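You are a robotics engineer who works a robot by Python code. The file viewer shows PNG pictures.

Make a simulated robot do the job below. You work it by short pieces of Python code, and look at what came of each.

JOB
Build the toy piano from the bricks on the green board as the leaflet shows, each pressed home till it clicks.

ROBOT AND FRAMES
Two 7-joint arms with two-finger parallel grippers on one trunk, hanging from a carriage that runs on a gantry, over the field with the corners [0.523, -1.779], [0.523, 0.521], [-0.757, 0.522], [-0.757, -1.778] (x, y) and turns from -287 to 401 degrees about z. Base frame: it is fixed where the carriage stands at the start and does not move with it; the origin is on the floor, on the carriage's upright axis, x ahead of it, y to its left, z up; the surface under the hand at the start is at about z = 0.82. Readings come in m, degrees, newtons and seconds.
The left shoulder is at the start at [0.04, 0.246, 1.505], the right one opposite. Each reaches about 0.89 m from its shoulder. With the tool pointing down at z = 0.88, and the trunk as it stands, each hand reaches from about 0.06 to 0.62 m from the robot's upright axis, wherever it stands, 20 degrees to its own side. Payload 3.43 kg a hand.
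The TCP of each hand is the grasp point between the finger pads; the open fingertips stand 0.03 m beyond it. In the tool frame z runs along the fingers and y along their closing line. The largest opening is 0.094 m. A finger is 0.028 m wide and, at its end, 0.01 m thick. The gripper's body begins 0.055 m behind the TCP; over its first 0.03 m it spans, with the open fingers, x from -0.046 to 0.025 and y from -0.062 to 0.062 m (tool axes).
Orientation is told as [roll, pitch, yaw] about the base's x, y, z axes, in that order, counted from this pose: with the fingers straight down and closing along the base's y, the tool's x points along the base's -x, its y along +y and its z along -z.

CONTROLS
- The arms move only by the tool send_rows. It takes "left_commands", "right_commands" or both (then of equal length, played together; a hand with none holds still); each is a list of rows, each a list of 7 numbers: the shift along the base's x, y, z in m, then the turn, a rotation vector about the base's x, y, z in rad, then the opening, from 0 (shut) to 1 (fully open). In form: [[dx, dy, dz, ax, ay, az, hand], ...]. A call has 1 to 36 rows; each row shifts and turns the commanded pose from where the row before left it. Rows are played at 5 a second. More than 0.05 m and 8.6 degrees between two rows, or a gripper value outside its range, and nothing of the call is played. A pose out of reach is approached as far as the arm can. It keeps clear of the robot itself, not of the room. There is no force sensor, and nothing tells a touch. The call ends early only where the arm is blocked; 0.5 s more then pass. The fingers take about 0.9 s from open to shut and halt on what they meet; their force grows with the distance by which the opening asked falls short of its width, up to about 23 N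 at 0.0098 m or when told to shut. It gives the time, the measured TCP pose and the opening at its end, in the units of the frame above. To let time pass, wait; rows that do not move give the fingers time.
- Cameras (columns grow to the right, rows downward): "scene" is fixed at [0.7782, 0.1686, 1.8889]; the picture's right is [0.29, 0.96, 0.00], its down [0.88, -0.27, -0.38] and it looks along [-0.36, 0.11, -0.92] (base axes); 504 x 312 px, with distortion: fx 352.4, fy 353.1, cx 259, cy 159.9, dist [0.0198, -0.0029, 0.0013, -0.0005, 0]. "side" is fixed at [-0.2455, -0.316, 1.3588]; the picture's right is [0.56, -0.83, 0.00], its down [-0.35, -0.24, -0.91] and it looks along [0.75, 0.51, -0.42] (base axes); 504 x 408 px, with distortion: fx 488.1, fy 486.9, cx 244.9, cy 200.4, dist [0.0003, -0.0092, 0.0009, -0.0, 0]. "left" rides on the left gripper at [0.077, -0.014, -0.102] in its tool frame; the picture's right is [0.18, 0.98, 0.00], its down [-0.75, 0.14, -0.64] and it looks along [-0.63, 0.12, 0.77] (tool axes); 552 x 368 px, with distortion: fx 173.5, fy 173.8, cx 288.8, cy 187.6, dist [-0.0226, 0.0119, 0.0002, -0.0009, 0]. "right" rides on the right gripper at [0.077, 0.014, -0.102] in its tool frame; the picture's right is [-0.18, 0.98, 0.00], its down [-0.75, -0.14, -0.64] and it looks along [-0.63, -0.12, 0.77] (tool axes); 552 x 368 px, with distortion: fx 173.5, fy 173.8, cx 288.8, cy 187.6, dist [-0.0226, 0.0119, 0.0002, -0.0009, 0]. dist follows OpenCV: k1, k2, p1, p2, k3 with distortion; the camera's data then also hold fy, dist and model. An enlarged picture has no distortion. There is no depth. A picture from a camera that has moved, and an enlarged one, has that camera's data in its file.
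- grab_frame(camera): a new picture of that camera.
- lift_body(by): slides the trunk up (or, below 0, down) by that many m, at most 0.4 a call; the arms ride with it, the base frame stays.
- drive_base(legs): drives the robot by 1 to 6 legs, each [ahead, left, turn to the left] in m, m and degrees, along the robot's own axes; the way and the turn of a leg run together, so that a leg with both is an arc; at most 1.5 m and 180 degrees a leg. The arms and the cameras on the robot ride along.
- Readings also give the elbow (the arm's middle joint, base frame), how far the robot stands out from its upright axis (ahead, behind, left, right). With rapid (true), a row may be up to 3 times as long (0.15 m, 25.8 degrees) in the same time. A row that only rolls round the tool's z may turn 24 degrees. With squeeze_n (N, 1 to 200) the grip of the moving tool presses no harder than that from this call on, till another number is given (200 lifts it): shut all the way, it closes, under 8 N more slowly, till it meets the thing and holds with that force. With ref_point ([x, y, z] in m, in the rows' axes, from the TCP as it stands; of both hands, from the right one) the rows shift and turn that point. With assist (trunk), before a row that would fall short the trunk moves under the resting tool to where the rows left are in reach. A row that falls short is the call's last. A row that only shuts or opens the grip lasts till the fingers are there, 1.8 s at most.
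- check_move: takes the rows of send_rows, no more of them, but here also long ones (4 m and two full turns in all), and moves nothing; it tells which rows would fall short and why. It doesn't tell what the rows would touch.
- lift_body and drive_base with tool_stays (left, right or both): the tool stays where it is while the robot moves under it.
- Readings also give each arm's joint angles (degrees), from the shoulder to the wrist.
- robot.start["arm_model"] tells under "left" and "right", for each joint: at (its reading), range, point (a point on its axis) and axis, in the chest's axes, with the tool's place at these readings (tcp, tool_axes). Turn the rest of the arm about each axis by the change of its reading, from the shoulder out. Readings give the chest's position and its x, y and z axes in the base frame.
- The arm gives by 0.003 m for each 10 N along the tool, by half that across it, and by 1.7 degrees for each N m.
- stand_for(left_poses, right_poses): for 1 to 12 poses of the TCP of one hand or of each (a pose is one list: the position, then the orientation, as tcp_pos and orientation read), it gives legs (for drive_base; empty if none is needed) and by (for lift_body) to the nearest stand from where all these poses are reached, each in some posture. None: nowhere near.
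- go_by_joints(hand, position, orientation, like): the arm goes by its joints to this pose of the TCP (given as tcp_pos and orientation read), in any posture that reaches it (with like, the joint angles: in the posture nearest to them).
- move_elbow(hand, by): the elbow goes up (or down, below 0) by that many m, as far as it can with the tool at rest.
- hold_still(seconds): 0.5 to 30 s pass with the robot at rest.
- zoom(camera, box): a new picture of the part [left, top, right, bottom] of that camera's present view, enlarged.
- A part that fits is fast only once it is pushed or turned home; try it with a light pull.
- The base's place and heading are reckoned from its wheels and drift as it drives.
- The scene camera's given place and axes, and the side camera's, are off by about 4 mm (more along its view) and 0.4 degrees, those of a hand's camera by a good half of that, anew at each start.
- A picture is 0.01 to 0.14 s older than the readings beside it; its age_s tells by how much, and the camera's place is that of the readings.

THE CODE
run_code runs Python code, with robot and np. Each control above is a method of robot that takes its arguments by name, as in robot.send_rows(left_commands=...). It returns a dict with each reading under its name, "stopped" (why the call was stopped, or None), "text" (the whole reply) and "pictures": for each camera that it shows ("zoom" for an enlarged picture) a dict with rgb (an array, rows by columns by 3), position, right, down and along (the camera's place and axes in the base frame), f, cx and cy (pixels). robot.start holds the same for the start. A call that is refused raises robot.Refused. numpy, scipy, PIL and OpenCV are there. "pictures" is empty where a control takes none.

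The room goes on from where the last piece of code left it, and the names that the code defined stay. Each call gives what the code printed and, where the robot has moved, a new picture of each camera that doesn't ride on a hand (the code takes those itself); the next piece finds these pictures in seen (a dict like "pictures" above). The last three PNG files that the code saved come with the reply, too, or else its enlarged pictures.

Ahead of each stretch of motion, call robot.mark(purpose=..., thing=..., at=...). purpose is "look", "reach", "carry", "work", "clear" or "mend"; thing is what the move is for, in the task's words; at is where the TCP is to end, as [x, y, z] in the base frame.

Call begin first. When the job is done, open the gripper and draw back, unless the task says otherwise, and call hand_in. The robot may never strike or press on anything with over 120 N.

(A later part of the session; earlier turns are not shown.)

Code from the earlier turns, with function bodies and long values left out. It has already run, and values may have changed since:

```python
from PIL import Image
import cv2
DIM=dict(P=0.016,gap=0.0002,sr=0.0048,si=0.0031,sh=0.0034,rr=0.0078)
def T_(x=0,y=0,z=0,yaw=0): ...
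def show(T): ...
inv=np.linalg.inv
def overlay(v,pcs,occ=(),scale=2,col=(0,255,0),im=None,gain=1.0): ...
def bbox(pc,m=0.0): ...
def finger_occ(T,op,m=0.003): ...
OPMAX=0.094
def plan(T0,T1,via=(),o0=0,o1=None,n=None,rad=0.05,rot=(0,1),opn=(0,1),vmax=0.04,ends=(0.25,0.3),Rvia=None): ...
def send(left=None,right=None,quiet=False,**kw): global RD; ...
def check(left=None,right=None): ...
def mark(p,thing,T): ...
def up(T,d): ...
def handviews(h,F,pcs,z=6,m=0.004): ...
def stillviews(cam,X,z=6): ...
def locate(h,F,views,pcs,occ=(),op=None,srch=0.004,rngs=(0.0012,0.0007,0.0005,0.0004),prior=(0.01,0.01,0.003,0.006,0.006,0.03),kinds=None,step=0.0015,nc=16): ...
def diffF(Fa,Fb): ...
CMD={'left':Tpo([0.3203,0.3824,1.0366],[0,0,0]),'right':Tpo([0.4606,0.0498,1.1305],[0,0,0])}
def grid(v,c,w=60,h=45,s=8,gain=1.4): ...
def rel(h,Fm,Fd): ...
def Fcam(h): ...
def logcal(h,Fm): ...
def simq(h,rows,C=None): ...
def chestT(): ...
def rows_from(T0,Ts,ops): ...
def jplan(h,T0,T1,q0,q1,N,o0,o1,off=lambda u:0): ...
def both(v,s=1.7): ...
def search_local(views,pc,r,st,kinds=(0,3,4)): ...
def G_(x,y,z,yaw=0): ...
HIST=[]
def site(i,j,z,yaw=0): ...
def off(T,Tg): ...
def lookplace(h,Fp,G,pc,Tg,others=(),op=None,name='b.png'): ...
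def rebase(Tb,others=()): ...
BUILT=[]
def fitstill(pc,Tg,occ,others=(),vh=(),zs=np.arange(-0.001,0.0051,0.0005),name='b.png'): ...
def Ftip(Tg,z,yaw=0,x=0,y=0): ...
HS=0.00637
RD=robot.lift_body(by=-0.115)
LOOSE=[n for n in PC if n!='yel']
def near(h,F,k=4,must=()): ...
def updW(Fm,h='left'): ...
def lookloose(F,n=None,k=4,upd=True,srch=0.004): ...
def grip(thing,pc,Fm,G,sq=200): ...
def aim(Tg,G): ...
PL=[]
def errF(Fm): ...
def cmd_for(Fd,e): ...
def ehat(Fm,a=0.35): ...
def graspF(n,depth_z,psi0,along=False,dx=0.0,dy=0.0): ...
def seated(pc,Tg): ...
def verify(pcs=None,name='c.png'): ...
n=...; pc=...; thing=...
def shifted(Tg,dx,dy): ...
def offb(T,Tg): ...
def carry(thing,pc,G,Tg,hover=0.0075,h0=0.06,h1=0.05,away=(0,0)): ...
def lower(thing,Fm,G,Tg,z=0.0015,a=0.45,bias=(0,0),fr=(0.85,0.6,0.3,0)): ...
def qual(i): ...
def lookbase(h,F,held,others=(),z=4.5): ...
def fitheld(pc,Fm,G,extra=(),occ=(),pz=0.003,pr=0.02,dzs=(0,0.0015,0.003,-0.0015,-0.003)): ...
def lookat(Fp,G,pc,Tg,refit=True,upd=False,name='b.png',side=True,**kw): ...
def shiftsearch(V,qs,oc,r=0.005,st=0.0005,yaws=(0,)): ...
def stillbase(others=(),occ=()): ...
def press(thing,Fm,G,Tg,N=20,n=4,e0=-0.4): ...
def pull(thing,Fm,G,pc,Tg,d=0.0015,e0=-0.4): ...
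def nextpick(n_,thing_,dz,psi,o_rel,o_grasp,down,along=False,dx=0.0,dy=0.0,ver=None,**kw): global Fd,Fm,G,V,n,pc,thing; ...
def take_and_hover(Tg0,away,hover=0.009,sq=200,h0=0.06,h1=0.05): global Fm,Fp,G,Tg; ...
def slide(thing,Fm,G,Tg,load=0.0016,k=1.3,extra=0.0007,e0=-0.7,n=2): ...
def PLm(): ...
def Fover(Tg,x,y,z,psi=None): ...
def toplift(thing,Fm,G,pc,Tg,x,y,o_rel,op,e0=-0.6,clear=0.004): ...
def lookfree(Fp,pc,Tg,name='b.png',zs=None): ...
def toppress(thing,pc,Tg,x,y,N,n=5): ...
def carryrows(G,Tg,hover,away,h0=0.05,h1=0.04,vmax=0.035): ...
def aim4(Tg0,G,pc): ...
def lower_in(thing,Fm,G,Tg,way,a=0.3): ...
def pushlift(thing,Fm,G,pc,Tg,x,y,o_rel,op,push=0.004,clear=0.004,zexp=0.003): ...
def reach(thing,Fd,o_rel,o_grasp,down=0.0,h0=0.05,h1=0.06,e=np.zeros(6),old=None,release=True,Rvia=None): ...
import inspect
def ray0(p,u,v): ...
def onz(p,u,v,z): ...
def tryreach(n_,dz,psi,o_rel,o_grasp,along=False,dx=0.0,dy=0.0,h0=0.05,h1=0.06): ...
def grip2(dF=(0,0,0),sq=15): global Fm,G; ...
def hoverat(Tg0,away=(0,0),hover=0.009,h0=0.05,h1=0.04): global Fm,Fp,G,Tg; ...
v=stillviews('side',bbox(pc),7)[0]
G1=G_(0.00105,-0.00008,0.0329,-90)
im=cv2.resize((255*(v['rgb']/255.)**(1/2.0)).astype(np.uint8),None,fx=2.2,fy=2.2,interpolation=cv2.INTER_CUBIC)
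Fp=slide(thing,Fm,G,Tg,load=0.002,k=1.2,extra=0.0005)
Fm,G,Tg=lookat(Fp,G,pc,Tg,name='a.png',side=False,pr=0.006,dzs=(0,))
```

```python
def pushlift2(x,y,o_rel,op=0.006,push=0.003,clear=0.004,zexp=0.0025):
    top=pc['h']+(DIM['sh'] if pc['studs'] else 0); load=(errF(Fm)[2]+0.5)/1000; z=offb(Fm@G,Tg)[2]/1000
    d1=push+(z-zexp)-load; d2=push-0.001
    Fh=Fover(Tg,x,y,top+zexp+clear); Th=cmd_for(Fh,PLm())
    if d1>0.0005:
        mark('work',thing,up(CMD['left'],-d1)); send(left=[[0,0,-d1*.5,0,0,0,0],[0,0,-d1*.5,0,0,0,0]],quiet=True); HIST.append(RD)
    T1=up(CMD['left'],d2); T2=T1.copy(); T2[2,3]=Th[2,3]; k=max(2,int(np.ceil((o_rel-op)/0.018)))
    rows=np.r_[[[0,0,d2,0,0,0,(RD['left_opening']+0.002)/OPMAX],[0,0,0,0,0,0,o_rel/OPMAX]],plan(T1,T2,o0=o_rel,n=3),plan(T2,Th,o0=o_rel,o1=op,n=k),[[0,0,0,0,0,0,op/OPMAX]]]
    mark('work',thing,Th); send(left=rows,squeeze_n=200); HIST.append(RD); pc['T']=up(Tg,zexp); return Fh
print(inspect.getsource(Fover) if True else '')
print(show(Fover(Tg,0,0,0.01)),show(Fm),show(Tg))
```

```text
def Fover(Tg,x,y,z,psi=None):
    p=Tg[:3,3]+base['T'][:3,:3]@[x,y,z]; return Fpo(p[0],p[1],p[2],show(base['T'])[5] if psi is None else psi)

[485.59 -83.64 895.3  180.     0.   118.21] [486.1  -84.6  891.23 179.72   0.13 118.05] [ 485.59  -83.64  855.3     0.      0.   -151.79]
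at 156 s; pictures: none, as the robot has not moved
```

```python
Fp=pushlift2(0,0,0.038,zexp=0.0022)
Fm,Tg=lookfree(Fp,pc,Tg,name='a.png')
```

```text
left t 158.2 pos [0.4868, -0.0828, 0.8948] err mm [-1.   0.3 -2.5] deg [ 0.29  0.2  -0.09] op 0.0066 q [  70.   -1. -102.   57.  -70.  -11.  110.]
base moved (side) [-0.61 -0.43 -0.61] inl 0.88
hand: inl 0.85 n 2457 tries 1 dF [ 0.05  0.44  0.05  0.24  0.12 -0.12]
SEAT [-0.15 -1.32  1.55 -0.83  0.8  -0.03] q [0.64, 0.47, 0.6, 0.4, 0.22] n 86 tips [ 0.1   0.95 12.25] e [ 0.34  1.23 -0.26  0.13  0.23 -0.13]
at 158 s; pictures: scene, side, a.png
```

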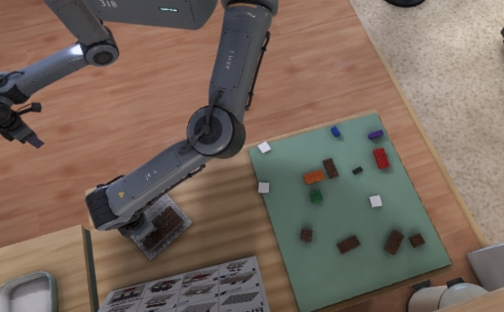

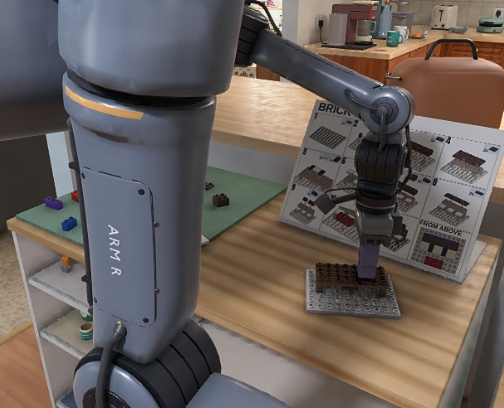

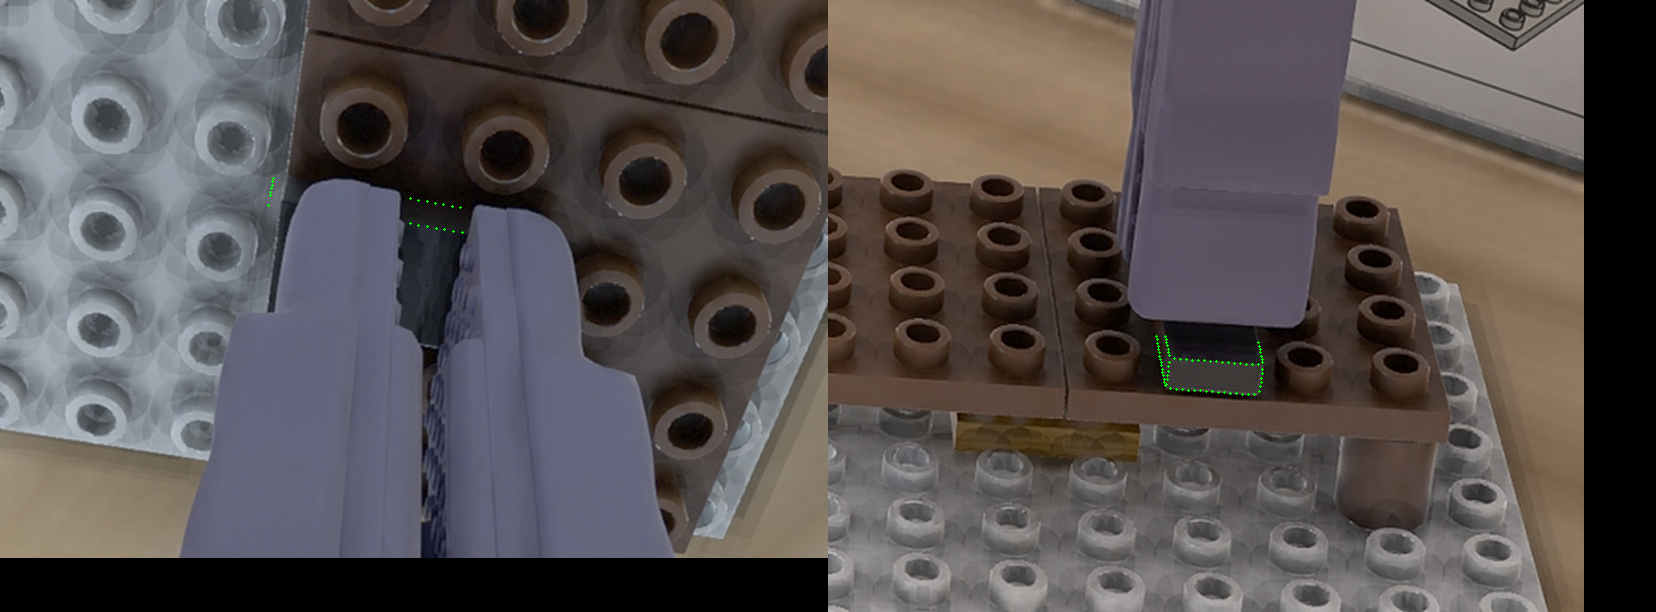

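```python
Fp=toppress(thing,pc,Tg,0,0,20,n=4)
Fm,Tg=lookfree(Fp,pc,Tg,name='a.png')
```

```text
left t 159.3 pos [0.4856, -0.0836, 0.8869] err mm [-1.3 -0.8  1.6] deg [ 0.12 -0.12 -0.18] op 0.0066 q [  69.   -1. -102.   56.  -69.  -11.  109.]
base moved (side) [ 0.47  0.14 -0.02] inl 0.86
hand: inl 0.86 n 2187 tries 1 dF [ 0.25 -0.27 -0.08  0.14 -0.24 -0.05]
SEAT [-0.06  0.16  0.08  0.02  0.33  0.23] q [0.61, 0.61, 0.61, 0.2, 0.12] n 45 tips [-0.12  0.11  6.12] e [ 0.54  0.52  5.61  0.03 -0.13 -0.06]
at 159 s; pictures: scene, side, a.png
```

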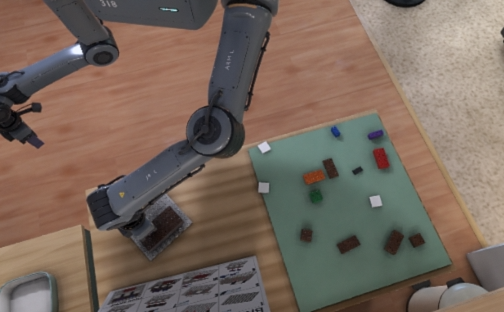

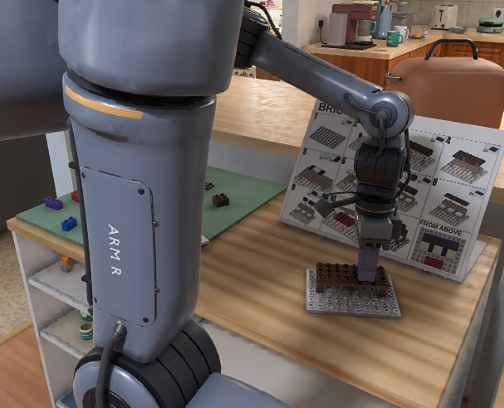

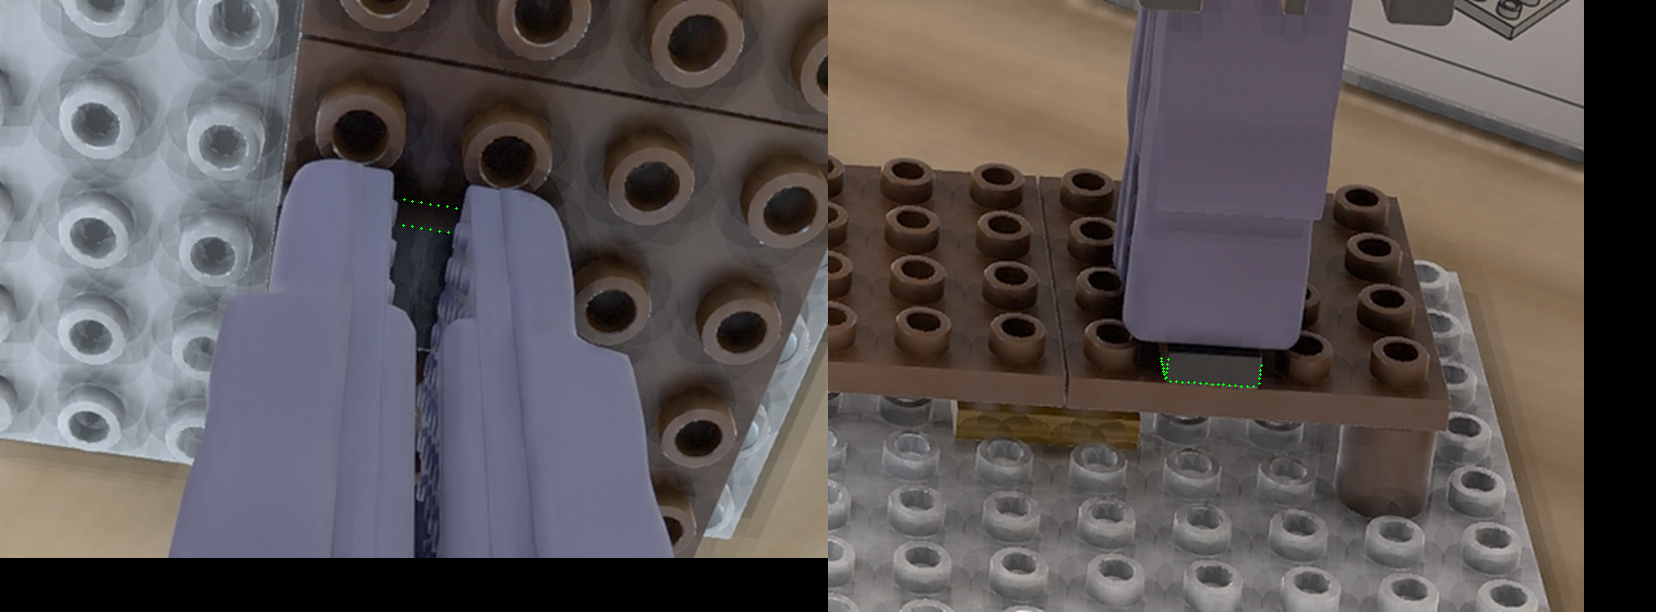

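```python
seated(pc,Tg)
nextpick('w2','white 2x2 tile',0.0025,-20,0.006,0.044,0,h0=0.05,h1=0.05,release=False)
print(RD['left_joint angles'],RD['stopped'])
```

```text
16 every row is in reach
left t 163.1 pos [0.4552, 0.2761, 0.86] err mm [-2.3 -0.9 -4.5] deg [-0.13 -0.06 -0.46] op 0.0437 q [  59.   60. -104.  110.  -55.  -28.  137.]
base [473.69 -62.16 823.45   0.     0.   -62.43] [-0.48 -0.04 -0.01] 0.91
blk1 seat [-0.15  0.18  0.18  0.78 -0.26  0.03] n 543 inl 0.88
locate n 1041 / 1046 med 0.29 inl 0.87 dF mm [-1.05 -0.11 -1.18] deg [-0.13 -0.19 -0.43]
arm error [-0.99 -0.11 -1.11 -0.13 -0.19 -0.43] W [ 2.64  1.61 -0.39 -0.03]
in F [  -0.82    0.51   31.32 -179.78    0.06   89.57] elbow [0.4477, 0.5236, 1.2785]
[58.6, 59.5, -103.7, 110.1, -54.7, -28.0, 137.0] None
at 163 s; pictures: scene, side, c.png, d.png
```

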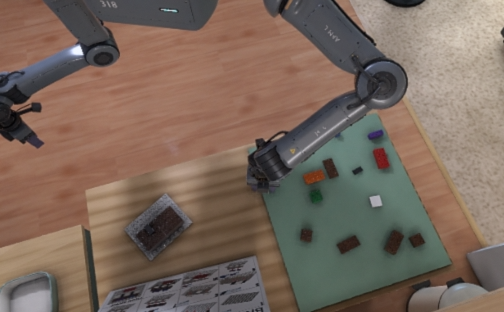

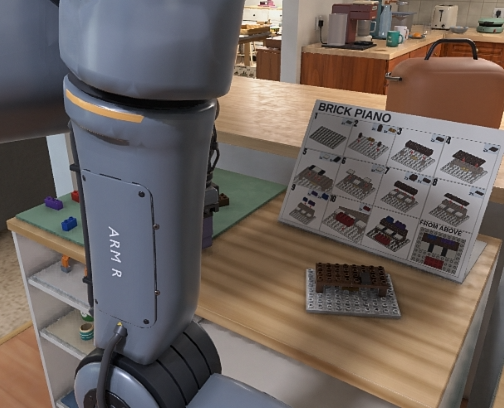

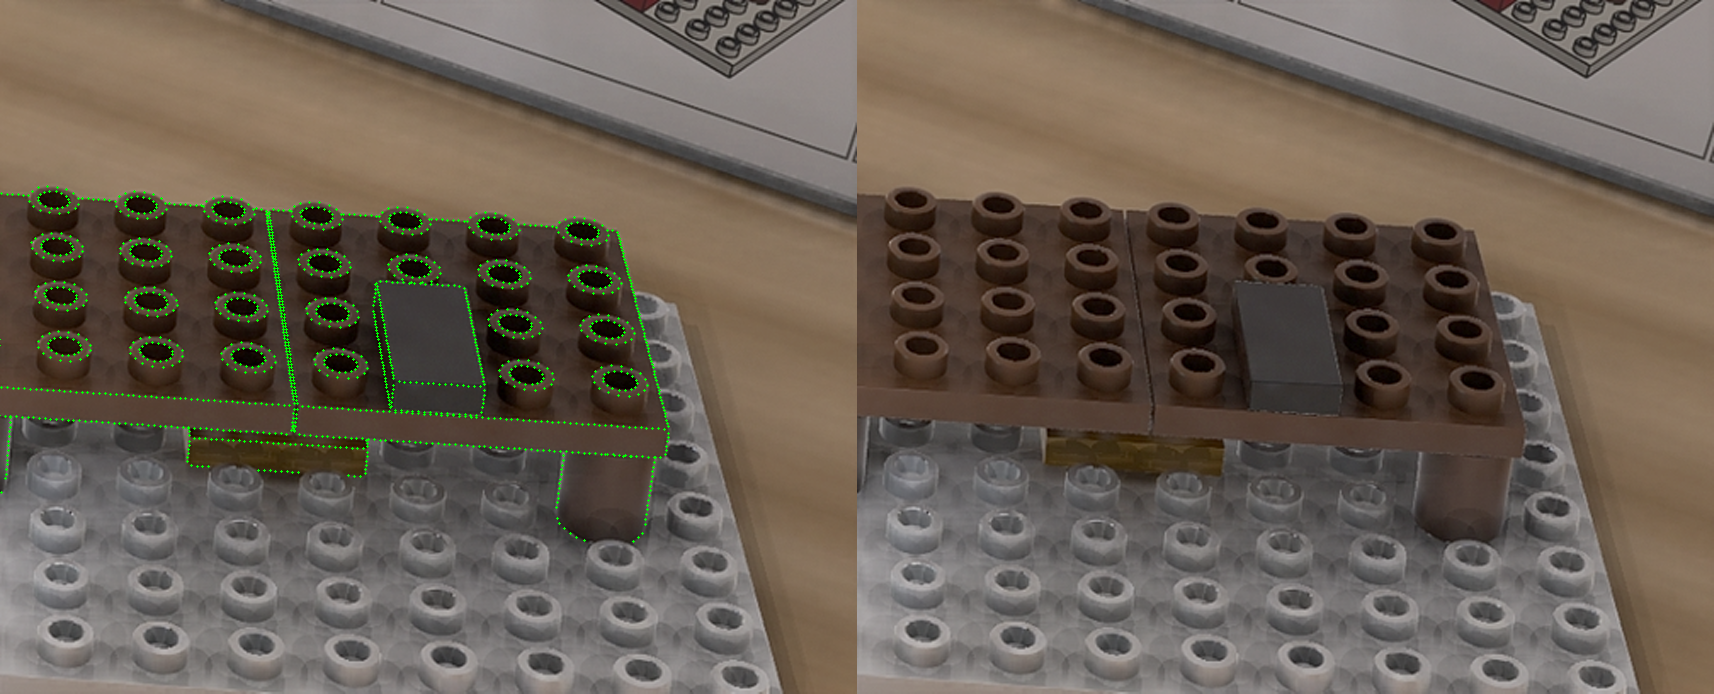

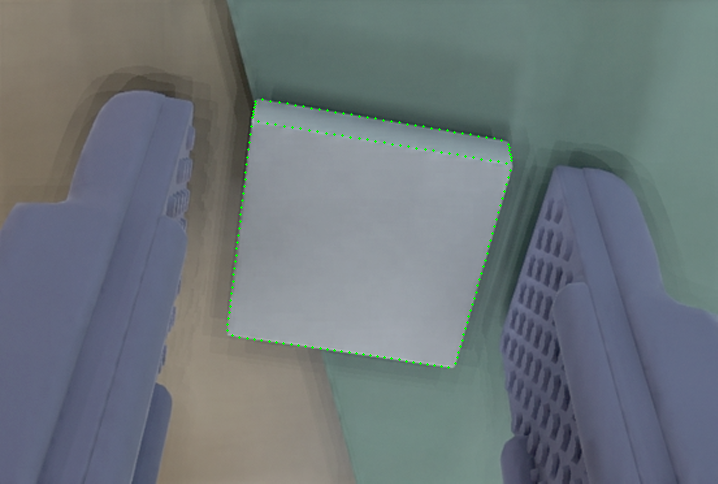

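```python
grip2((0,0,-0.0004),15)
G0=G.copy()
def hoverat(Tg0,away=(0,0),hover=0.009,h0=0.05,h1=0.04,**kw):
    global G,Tg,Fm,Fp
    Tg=aim4(Tg0,G,pc); Fp,Tp,rows=carryrows(G,Tg,hover,away,h0,h1)
    t=check(left=rows); print(len(rows),t)
    if not t.startswith('every'): return None
    mark('carry',thing,Tp); send(left=rows); HIST.append(RD)
    if RD['left_opening']<0.008: print('EMPTY HAND'); return None
    Fm,G,Tg=lookat(Fp,G,pc,Tg,upd=False,name='a.png',**kw); o=offb(Fm@G,Tg)
    if o[2]>4.6: updW(Fm); PL.append((CMD['left'].copy(),Fm.copy()))
    return o
if 0.029<RD['left_opening']<0.033 and 0.0312<G[2,3]<0.0337:
    o=hoverat(site(4.5,3.5,5*HS),away=(-0.002,0),hover=0.0095,pr=0.006,dzs=(0,))
```

```text
left t 164.5 pos [0.4554, 0.276, 0.8613] err mm [-2.1 -1.  -3.6] deg [-0.13 -0.06 -0.46] op 0.0311 q [  59.   60. -104.  110.  -55.  -28.  137.]
held [  -1.05   -0.14   32.2  -179.88    0.25   90.38] n 147 inl 0.78 q [0.66, 0.66, 0.66] sd [0.04 0.1  0.16 0.21 0.24 0.13]
opening 0.0311 width 0.0317
16 every row is in reach
left t 168.1 pos [0.4723, -0.0599, 0.892] err mm [-2.4 -1.2 -4.8] deg [-0.34 -0.07 -0.13] op 0.0311 q [  71.    4. -106.   68.  -67.  -11.  116.]
base moved (side) [ 0.04  0.02 -0.01] inl 0.86
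hand: inl 0.86 n 2109 tries 1 dF [-1.52 -0.92 -1.66 -0.32 -0.24 -0.11]
held [ -1.07  -0.03  32.18 179.87   0.46  90.2 ] n 202 inl 0.79 q [0.6] sd [0.04 0.05 0.09 0.15 0.23 0.11]
OFF (base axes) [-1.7  -1.64  7.87  0.28 -0.64  0.09] e [-1.14 -0.12 -1.9  -0.43 -0.14 -0.11]
arm error [-1.03 -0.12 -1.78 -0.43 -0.14 -0.1 ] W [ 2.74  1.52 -0.28 -0.02]
at 168 s; pictures: scene, side, d.png, a.png
```

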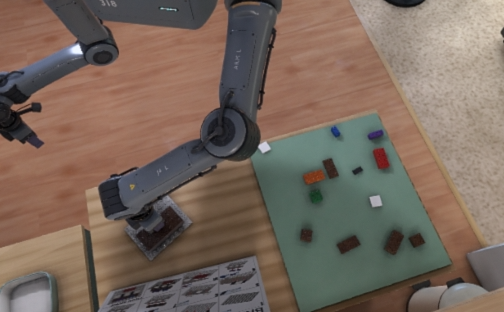

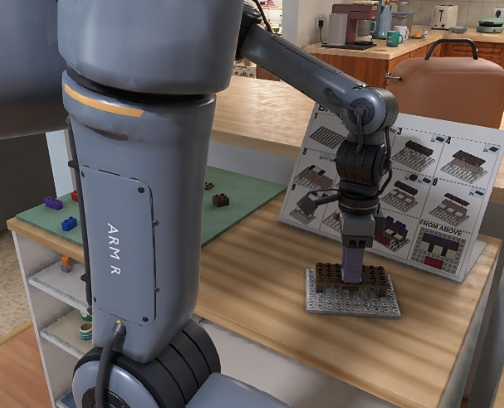

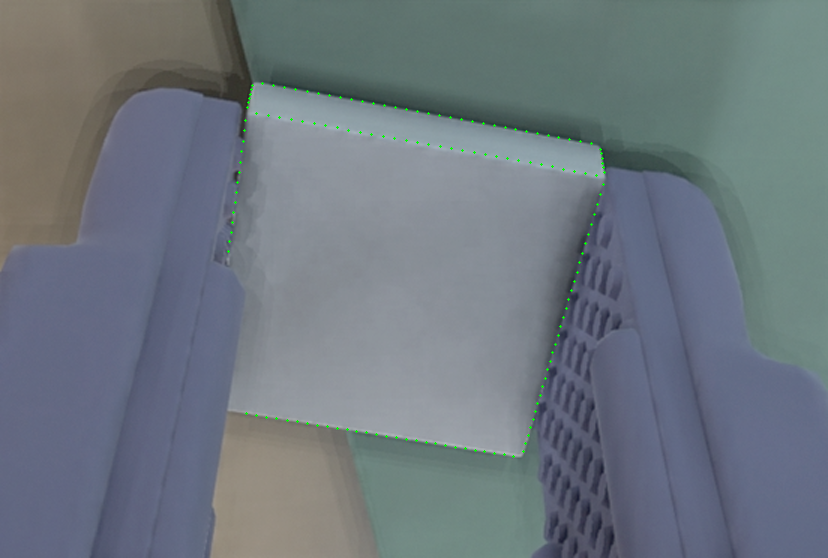

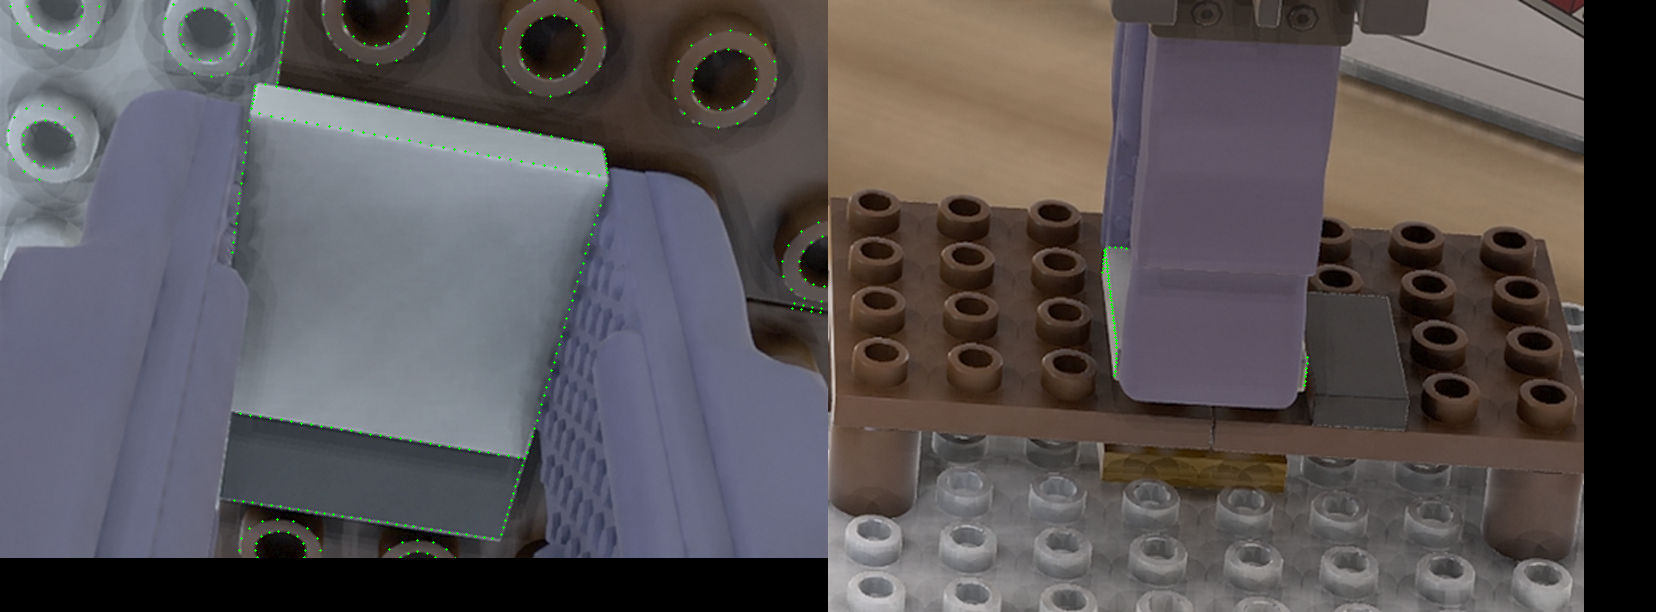

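```python
Fp=lower_in(thing,Fm,G,Tg,[(-1.6,0,6.6),(-1.1,0,5.2),(-0.3,0,4.6),(0.2,0,3.8),(0.2,0,2.2)],a=0.35)
Fm,G,Tg=lookat(Fp,G,pc,Tg,name='a.png',pr=0.01,dzs=(0,))
```

```text
ehat [-0.16  0.41 -0.84 -0.35 -0.08 -0.07]
left t 169.3 pos [0.4753, -0.0617, 0.8871] err mm [-1.2 -1.3 -3.1] deg [0.01 0.05 0.08] op 0.0311 q [  71.    3. -106.   65.  -67.  -10.  115.]
base moved (side) [ 0.2   0.21 -0.04] inl 0.85
hand: inl 0.86 n 1851 tries 1 dF [ 0.25 -0.05  1.32  0.23  0.02  0.13]
held [ -1.    -0.    32.07 179.91   0.5   90.25] n 224 inl 0.85 q [0.64] sd [0.04 0.05 0.09 0.15 0.27 0.12]
OFF (base axes) [-0.03  0.07  3.62  0.13  0.25  0.13] e [ 0.09  0.36  0.48 -0.12 -0.05  0.06]
at 169 s; pictures: scene, side, a.png
```

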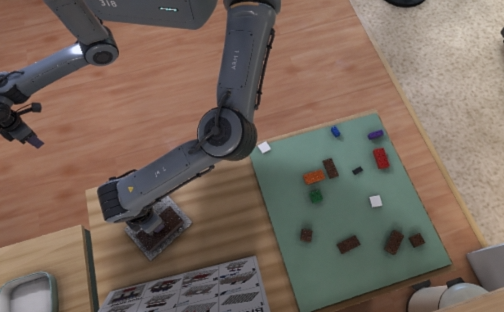

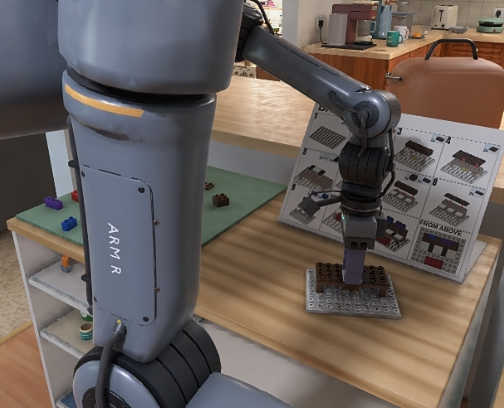

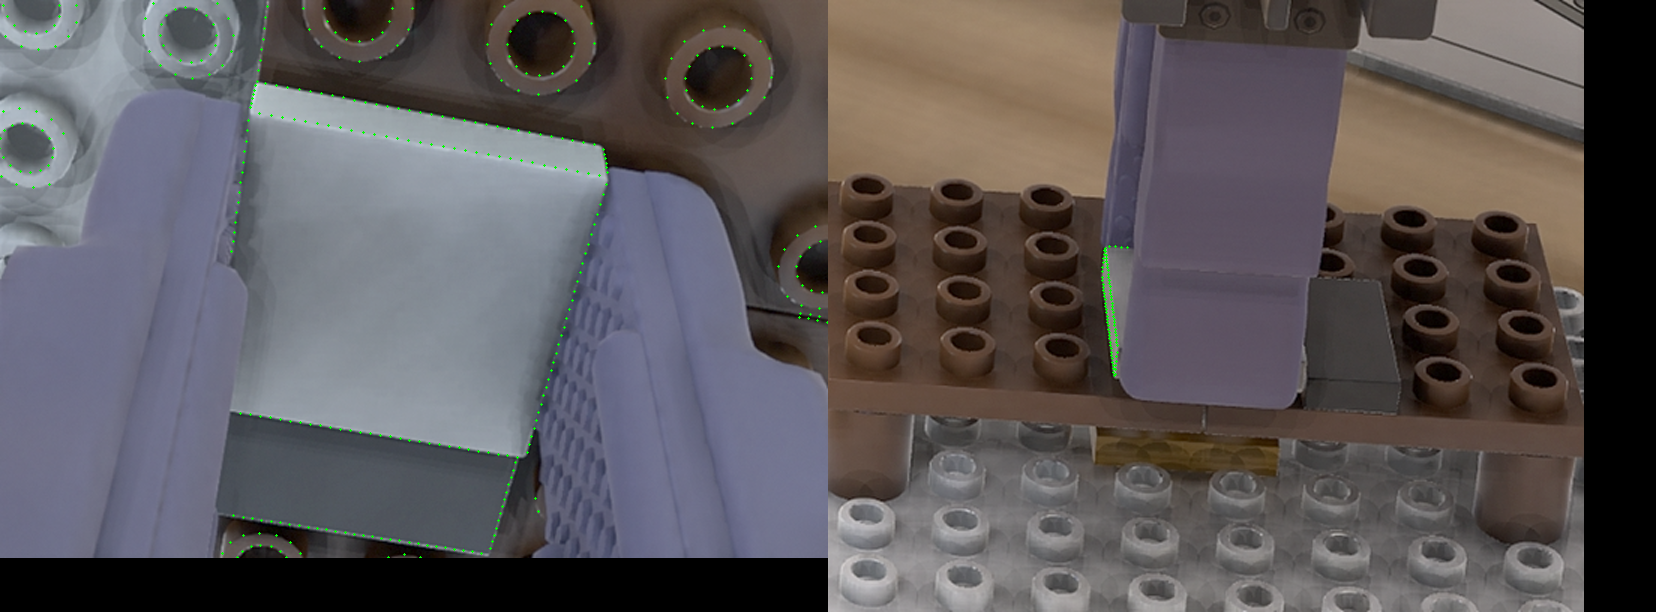

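```python
Fp=pushlift2(-0.0008,0.0005,0.038,push=0.0035,zexp=0.0026)
Fm,Tg=lookfree(Fp,pc,Tg,name='a.png')
```

```text
left t 172.0 pos [0.474, -0.0621, 0.8929] err mm [-2.5 -1.5 -5. ] deg [ 0.21  0.26 -0.21] op 0.0062 q [  71.    3. -106.   66.  -68.  -10.  115.]
base moved (side) [-0.27 -2.2  -0.57] inl 0.87
hand: inl 0.88 n 2221 tries 1 dF [-0.17 -0.08 -0.55  0.1   0.16 -0.15]
SEAT [-0.13 -0.08  2.87 -0.22  2.3   0.04] q [0.69, 0.42, 0.69, 0.69, 0.69] n 244 tips [-0.64  2.46 12.05] e [ 0.14  0.61 -0.87 -0.05  0.23 -0.16]
at 172 s; pictures: scene, side, a.png
```

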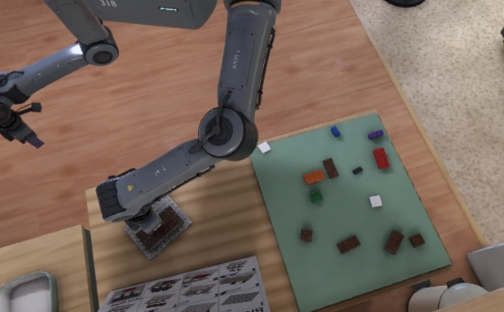

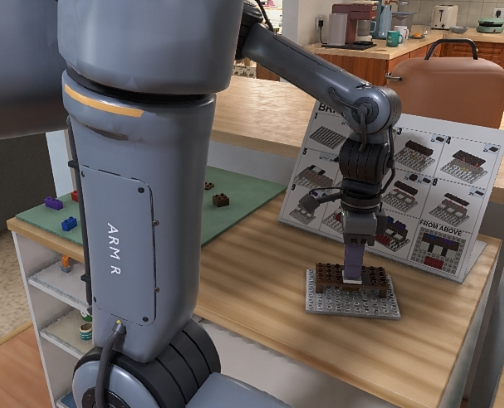

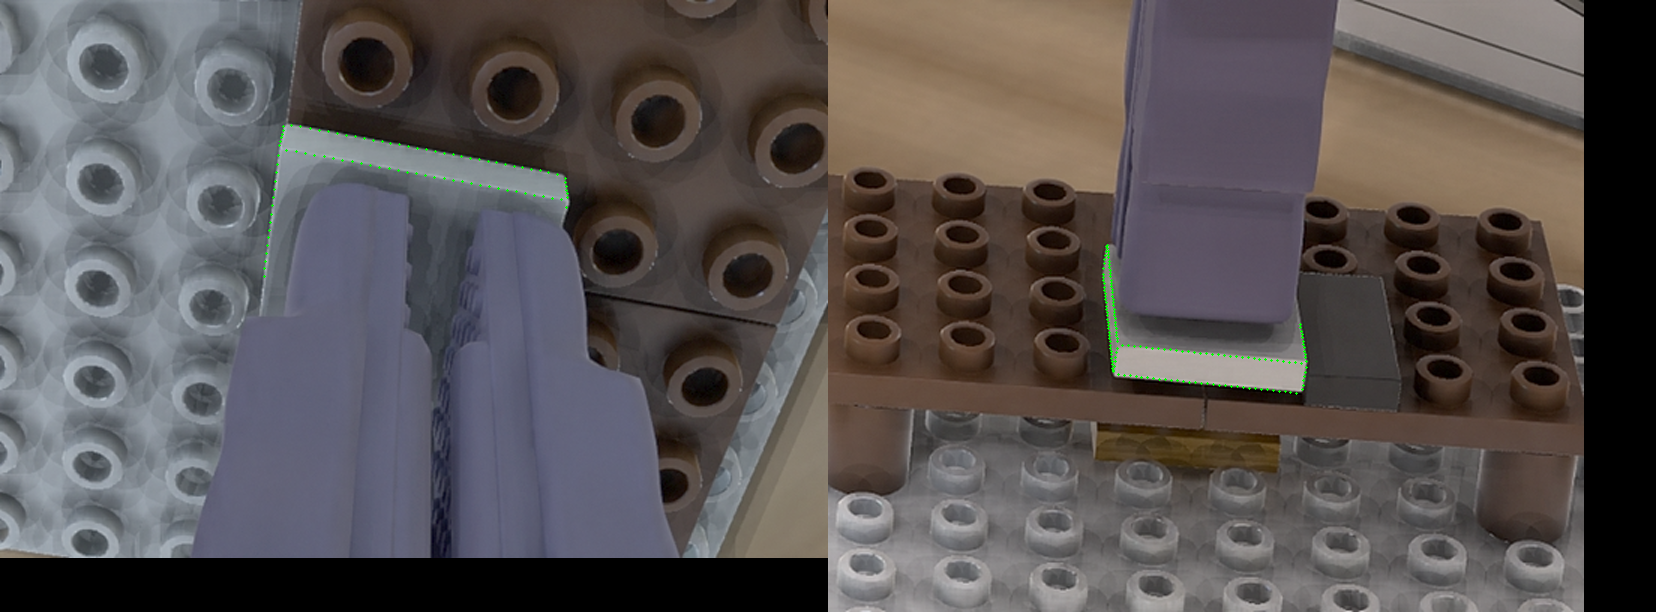

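```python
Fp=toppress(thing,pc,Tg,-0.0008,0.0008,22,n=5)
Fm,Tg=lookfree(Fp,pc,Tg,name='a.png')
```

```text
left t 173.2 pos [0.4726, -0.0622, 0.8891] err mm [-2.1 -0.9  4.2] deg [ 0.03 -0.06 -0.14] op 0.0062 q [  71.    3. -106.   66.  -67.  -11.  114.]
base moved (side) [ 1.34  0.45 -0.04] inl 0.88
hand: inl 0.88 n 2105 tries 1 dF [ 0.38  0.04 -0.08 -0.   -0.2  -0.12]
SEAT [ 0.02 -0.06 -0.02  0.14  0.03  0.09] q [0.74, 0.74, 0.75, 0.35, 0.37] n 112 tips [-1.95  0.8   6.12] e [ 0.69  0.73  6.19 -0.15 -0.13 -0.13]
at 173 s; pictures: scene, side, a.png
```

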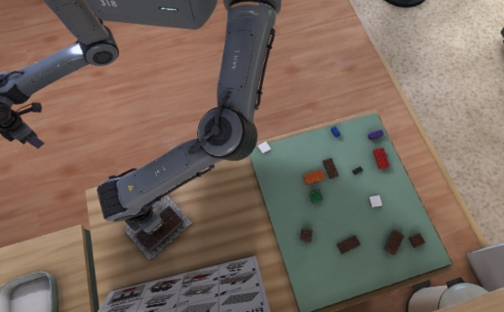

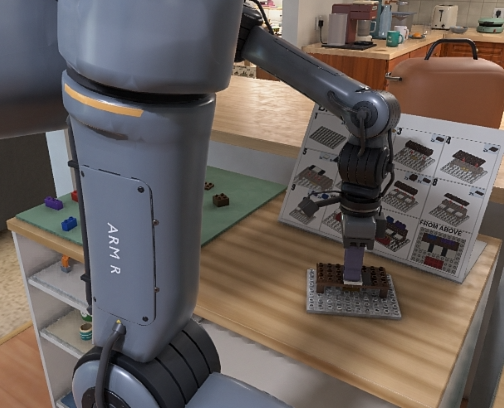

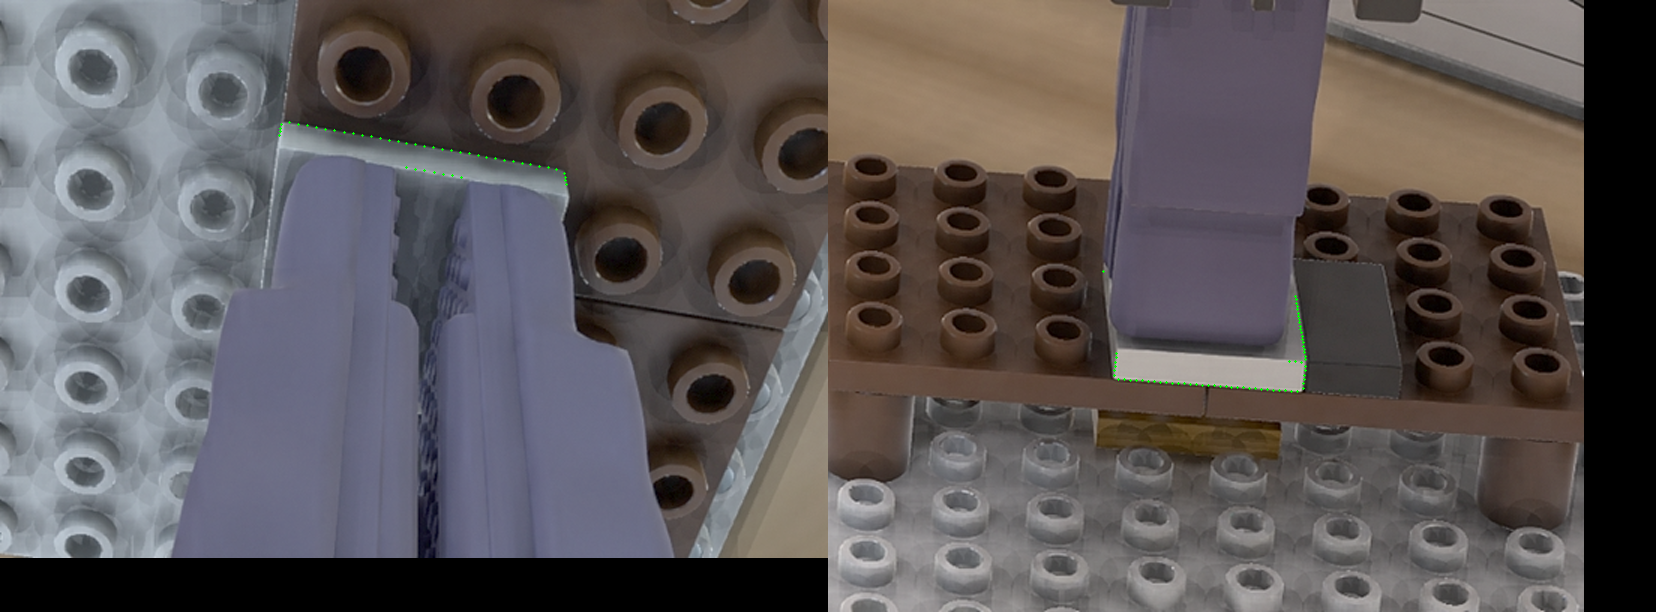

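```python
seated(pc,Tg)
nextpick('blk2','black 1x2 tile',0.0026,12,0.006,0.044,0,along=True,dx=0.008,h0=0.05,h1=0.055,release=False,ver=BUILT[-4:])
print(RD['left_joint angles'],RD['stopped'])
```

```text
26 every row is in reach
left t 178.7 pos [0.4807, 0.5775, 0.8633] err mm [-2.5 -0.3 -1.5] deg [ 0.02 -0.1  -0.31] op 0.0431 q [  53.   91. -108.   96.  -34.   -4.  128.]
base [472.62 -63.84 823.45   0.     0.   -63.09] [-0.32 -0.19 -0.  ] 0.89
p44a seat [-0.02  0.01 -0.01 -0.15  0.16  0.02] n 2259 inl 0.89
p44b seat [ 0.04 -0.05  0.03 -0.08  0.03 -0.02] n 2343 inl 0.94
blk1 seat [-0.18  0.15  0.14  0.5  -0.15 -0.06] n 484 inl 0.73
w2 seat [ 0.09 -0.11 -0.07  0.02 -0.41  0.1 ] n 588 inl 0.94
locate n 1119 / 1119 med 0.27 inl 0.91 dF mm [-1.66 -0.01  1.4 ] deg [-0.03 -0.19 -0.26]
arm error [-1.5  -0.    1.32 -0.03 -0.19 -0.27] W [ 2.79  1.62 -0.36 -0.03]
in F [  -9.52   -0.24   34.03 -179.82    0.07   89.75] elbow [0.3345, 0.6422, 1.3637]
[52.8, 91.2, -108.2, 96.2, -34.5, -4.4, 128.2] None
at 179 s; pictures: scene, side, c.png, d.png
```

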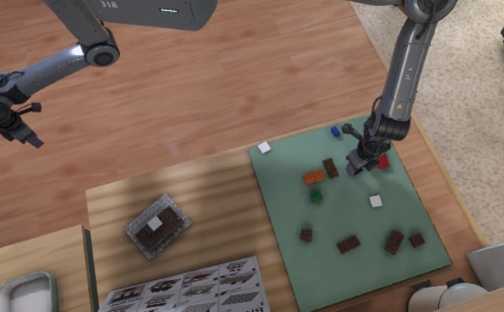

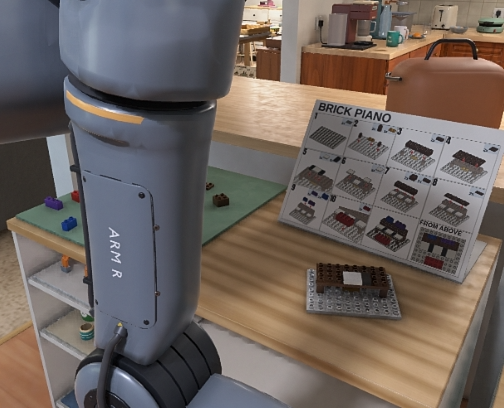

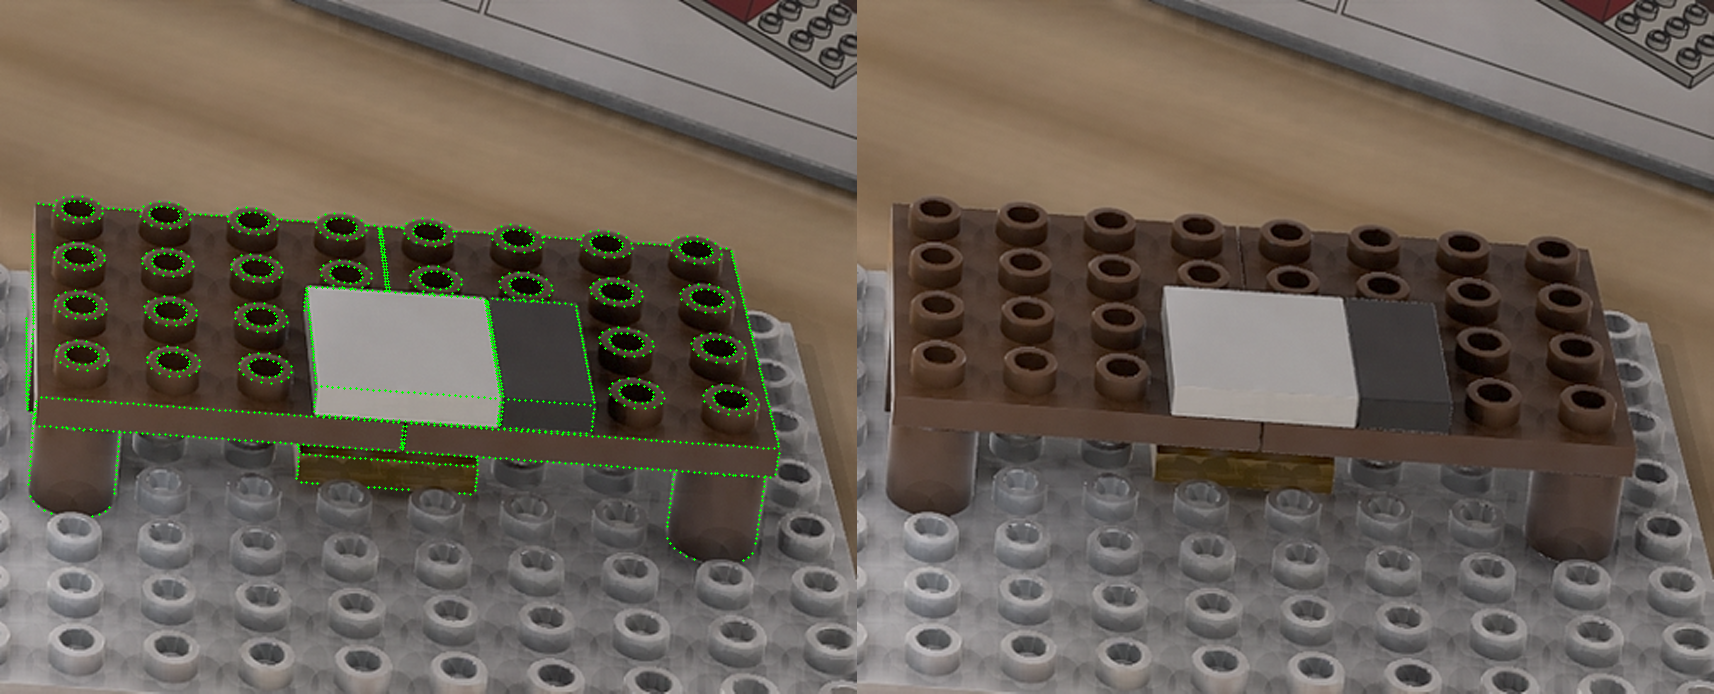

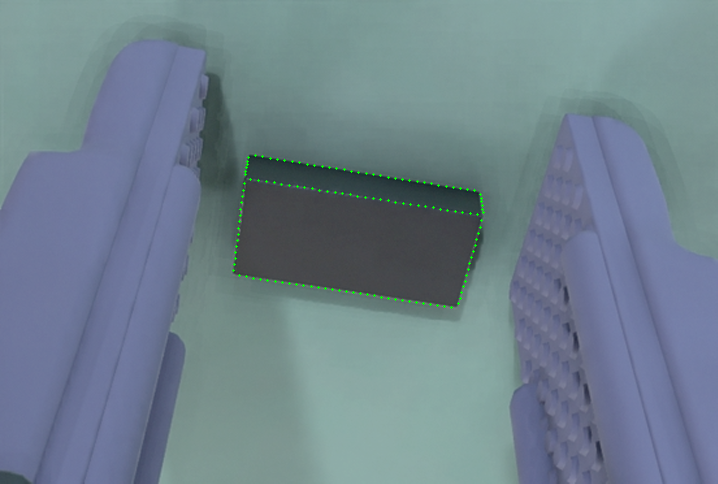

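```python
grip2((-0.0008,0,0.0013),15)
G0=G.copy()
if 0.029<RD['left_opening']<0.033 and 0.0312<G[2,3]<0.0333 and G[0,3]<-0.0066:
    o=hoverat(site(3,3.5,5*HS,90),away=(-0.002,0),hover=0.0098,pr=0.006,dzs=(0,),side=False)
```

```text
left t 180.8 pos [0.4825, 0.578, 0.8628] err mm [-1.5  0.1 -0.7] deg [ 0.02 -0.1  -0.31] op 0.0313 q [  53.   91. -108.   96.  -34.   -4.  128.]
held [ -8.85   0.08  34.27 179.97   0.04  89.81] n 114 inl 0.96 q [0.77, 0.78, 0.76] sd [0.07 0.19 0.28 0.25 0.3  0.21]
opening 0.0313 width 0.0318
at 181 s; pictures: scene, side, d.png
```

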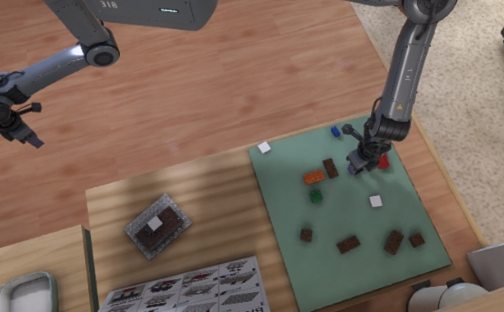

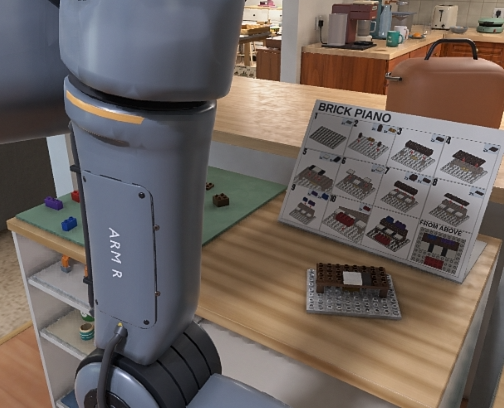

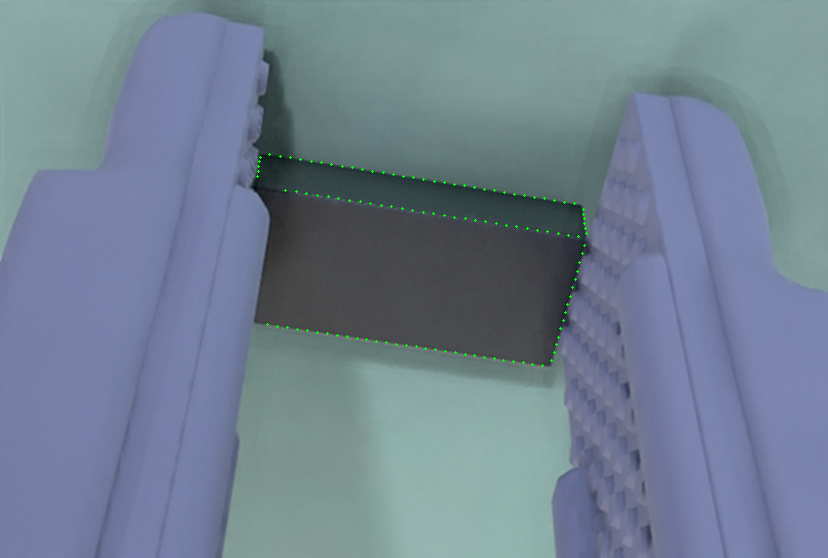

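```python
LOOSE.append(n); F0=Fm.copy(); F0[2,3]=pc['T'][2,3]+G[2,3]
pc['T'][2,3]=0.83247; e_=show(pc['T']); pc['T']=T_(pc['T'][0,3],pc['T'][1,3],0.83247,e_[5])
Td=up(CMD['left'],-0.0017); mark('mend',thing,Td)
send(left=[[0,0,0,0,0,0,0.036/OPMAX],[0,0,-0.0017,0,0,0,0.036/OPMAX]],squeeze_n=15); HIST.append(RD)
Fm,V=lookloose(up(Fm,-0.001),n,upd=False); G=inv(Fm)@pc['T']; print('in F',show(G))
Image.fromarray(overlay(V[0],pc,scale=1.3,gain=1.6)).save('d.png')
```

```text
left t 182.0 pos [0.4816, 0.5791, 0.8599] err mm [-2.4  1.2 -1.9] deg [ 0.02 -0.1  -0.31] op 0.0364 q [  52.   91. -108.   96.  -34.   -4.  128.]
locate n 1176 / 1176 med 0.28 inl 0.89 dF mm [ 0.67  0.53 -0.34] deg [ 0.01  0.   -0.01]
in F [  -8.1    -0.32   31.39 -179.83    0.06   89.81]
at 182 s; pictures: scene, side, d.png
```

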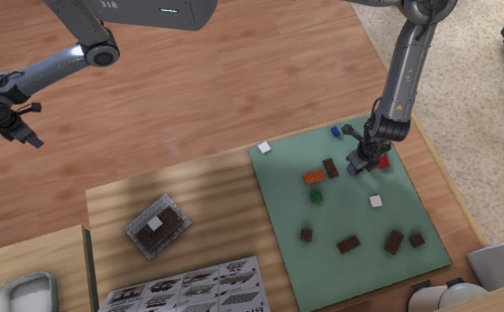

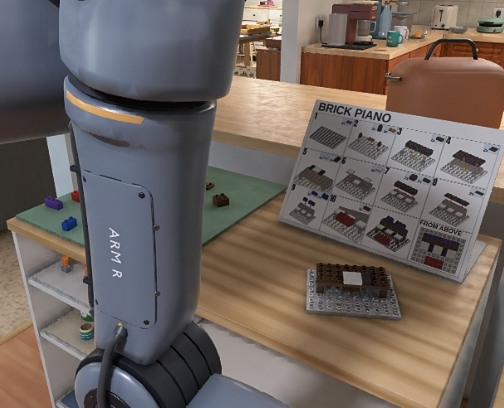

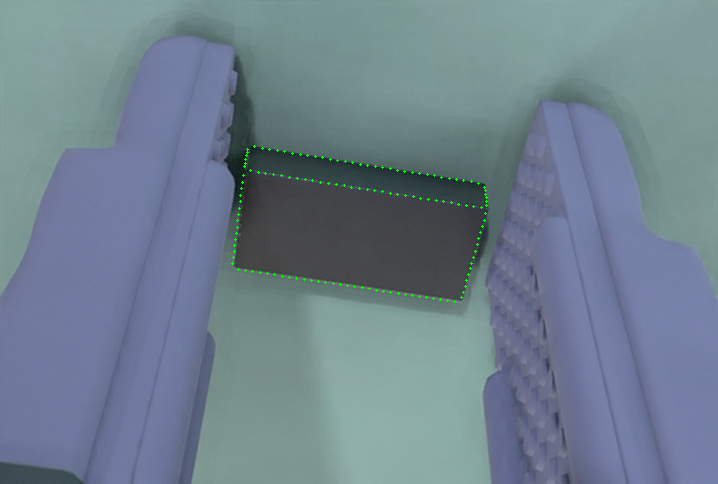

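```python
grip2((0,0,0),15)
G0=G.copy()
if 0.029<RD['left_opening']<0.033 and 0.0310<G[2,3]<0.0333 and G[0,3]<-0.0066:
    o=hoverat(site(3,3.5,5*HS,90),away=(-0.002,0),hover=0.0098,pr=0.006,dzs=(0,),side=False)
```

```text
left t 182.7 pos [0.4815, 0.5791, 0.8599] err mm [-2.5  1.2 -1.9] deg [ 0.02 -0.1  -0.31] op 0.0313 q [  52.   91. -108.   96.  -34.   -4.  128.]
held [  -8.29   -0.08   31.67 -179.83   -0.03   89.85] n 113 inl 0.98 q [0.69] sd [0.05 0.11 0.16 0.24 0.3  0.21]
opening 0.0313 width 0.0319
27 every row is in reach
left t 188.4 pos [0.4585, -0.0316, 0.8926] err mm [-1.1  0.9 -4.2] deg [0.12 0.14 0.06] op 0.0313 q [  72.    9. -106.   77.  -68.  -14.  120.]
base moved (side) [-0.01 -0.04 -0.01] inl 0.85
hand: inl 0.89 n 2131 tries 1 dF [-1.28  1.89 -0.73  0.06 -0.12  0.12]
held [  -8.46   -0.03   32.09 -179.71   -0.05   89.99] n 113 inl 0.73 q [0.66] sd [0.06 0.17 0.25 0.28 0.3  0.23]
OFF (base axes) [-4.09 -0.12  8.65  0.12  0.11 -0.02] e [-0.94  2.58 -1.13 -0.09 -0.04  0.1 ]
arm error [-0.86  2.44 -1.07 -0.09 -0.04  0.11] W [ 2.87  1.42 -0.3  -0.02]
at 188 s; pictures: scene, side, d.png, a.png
```

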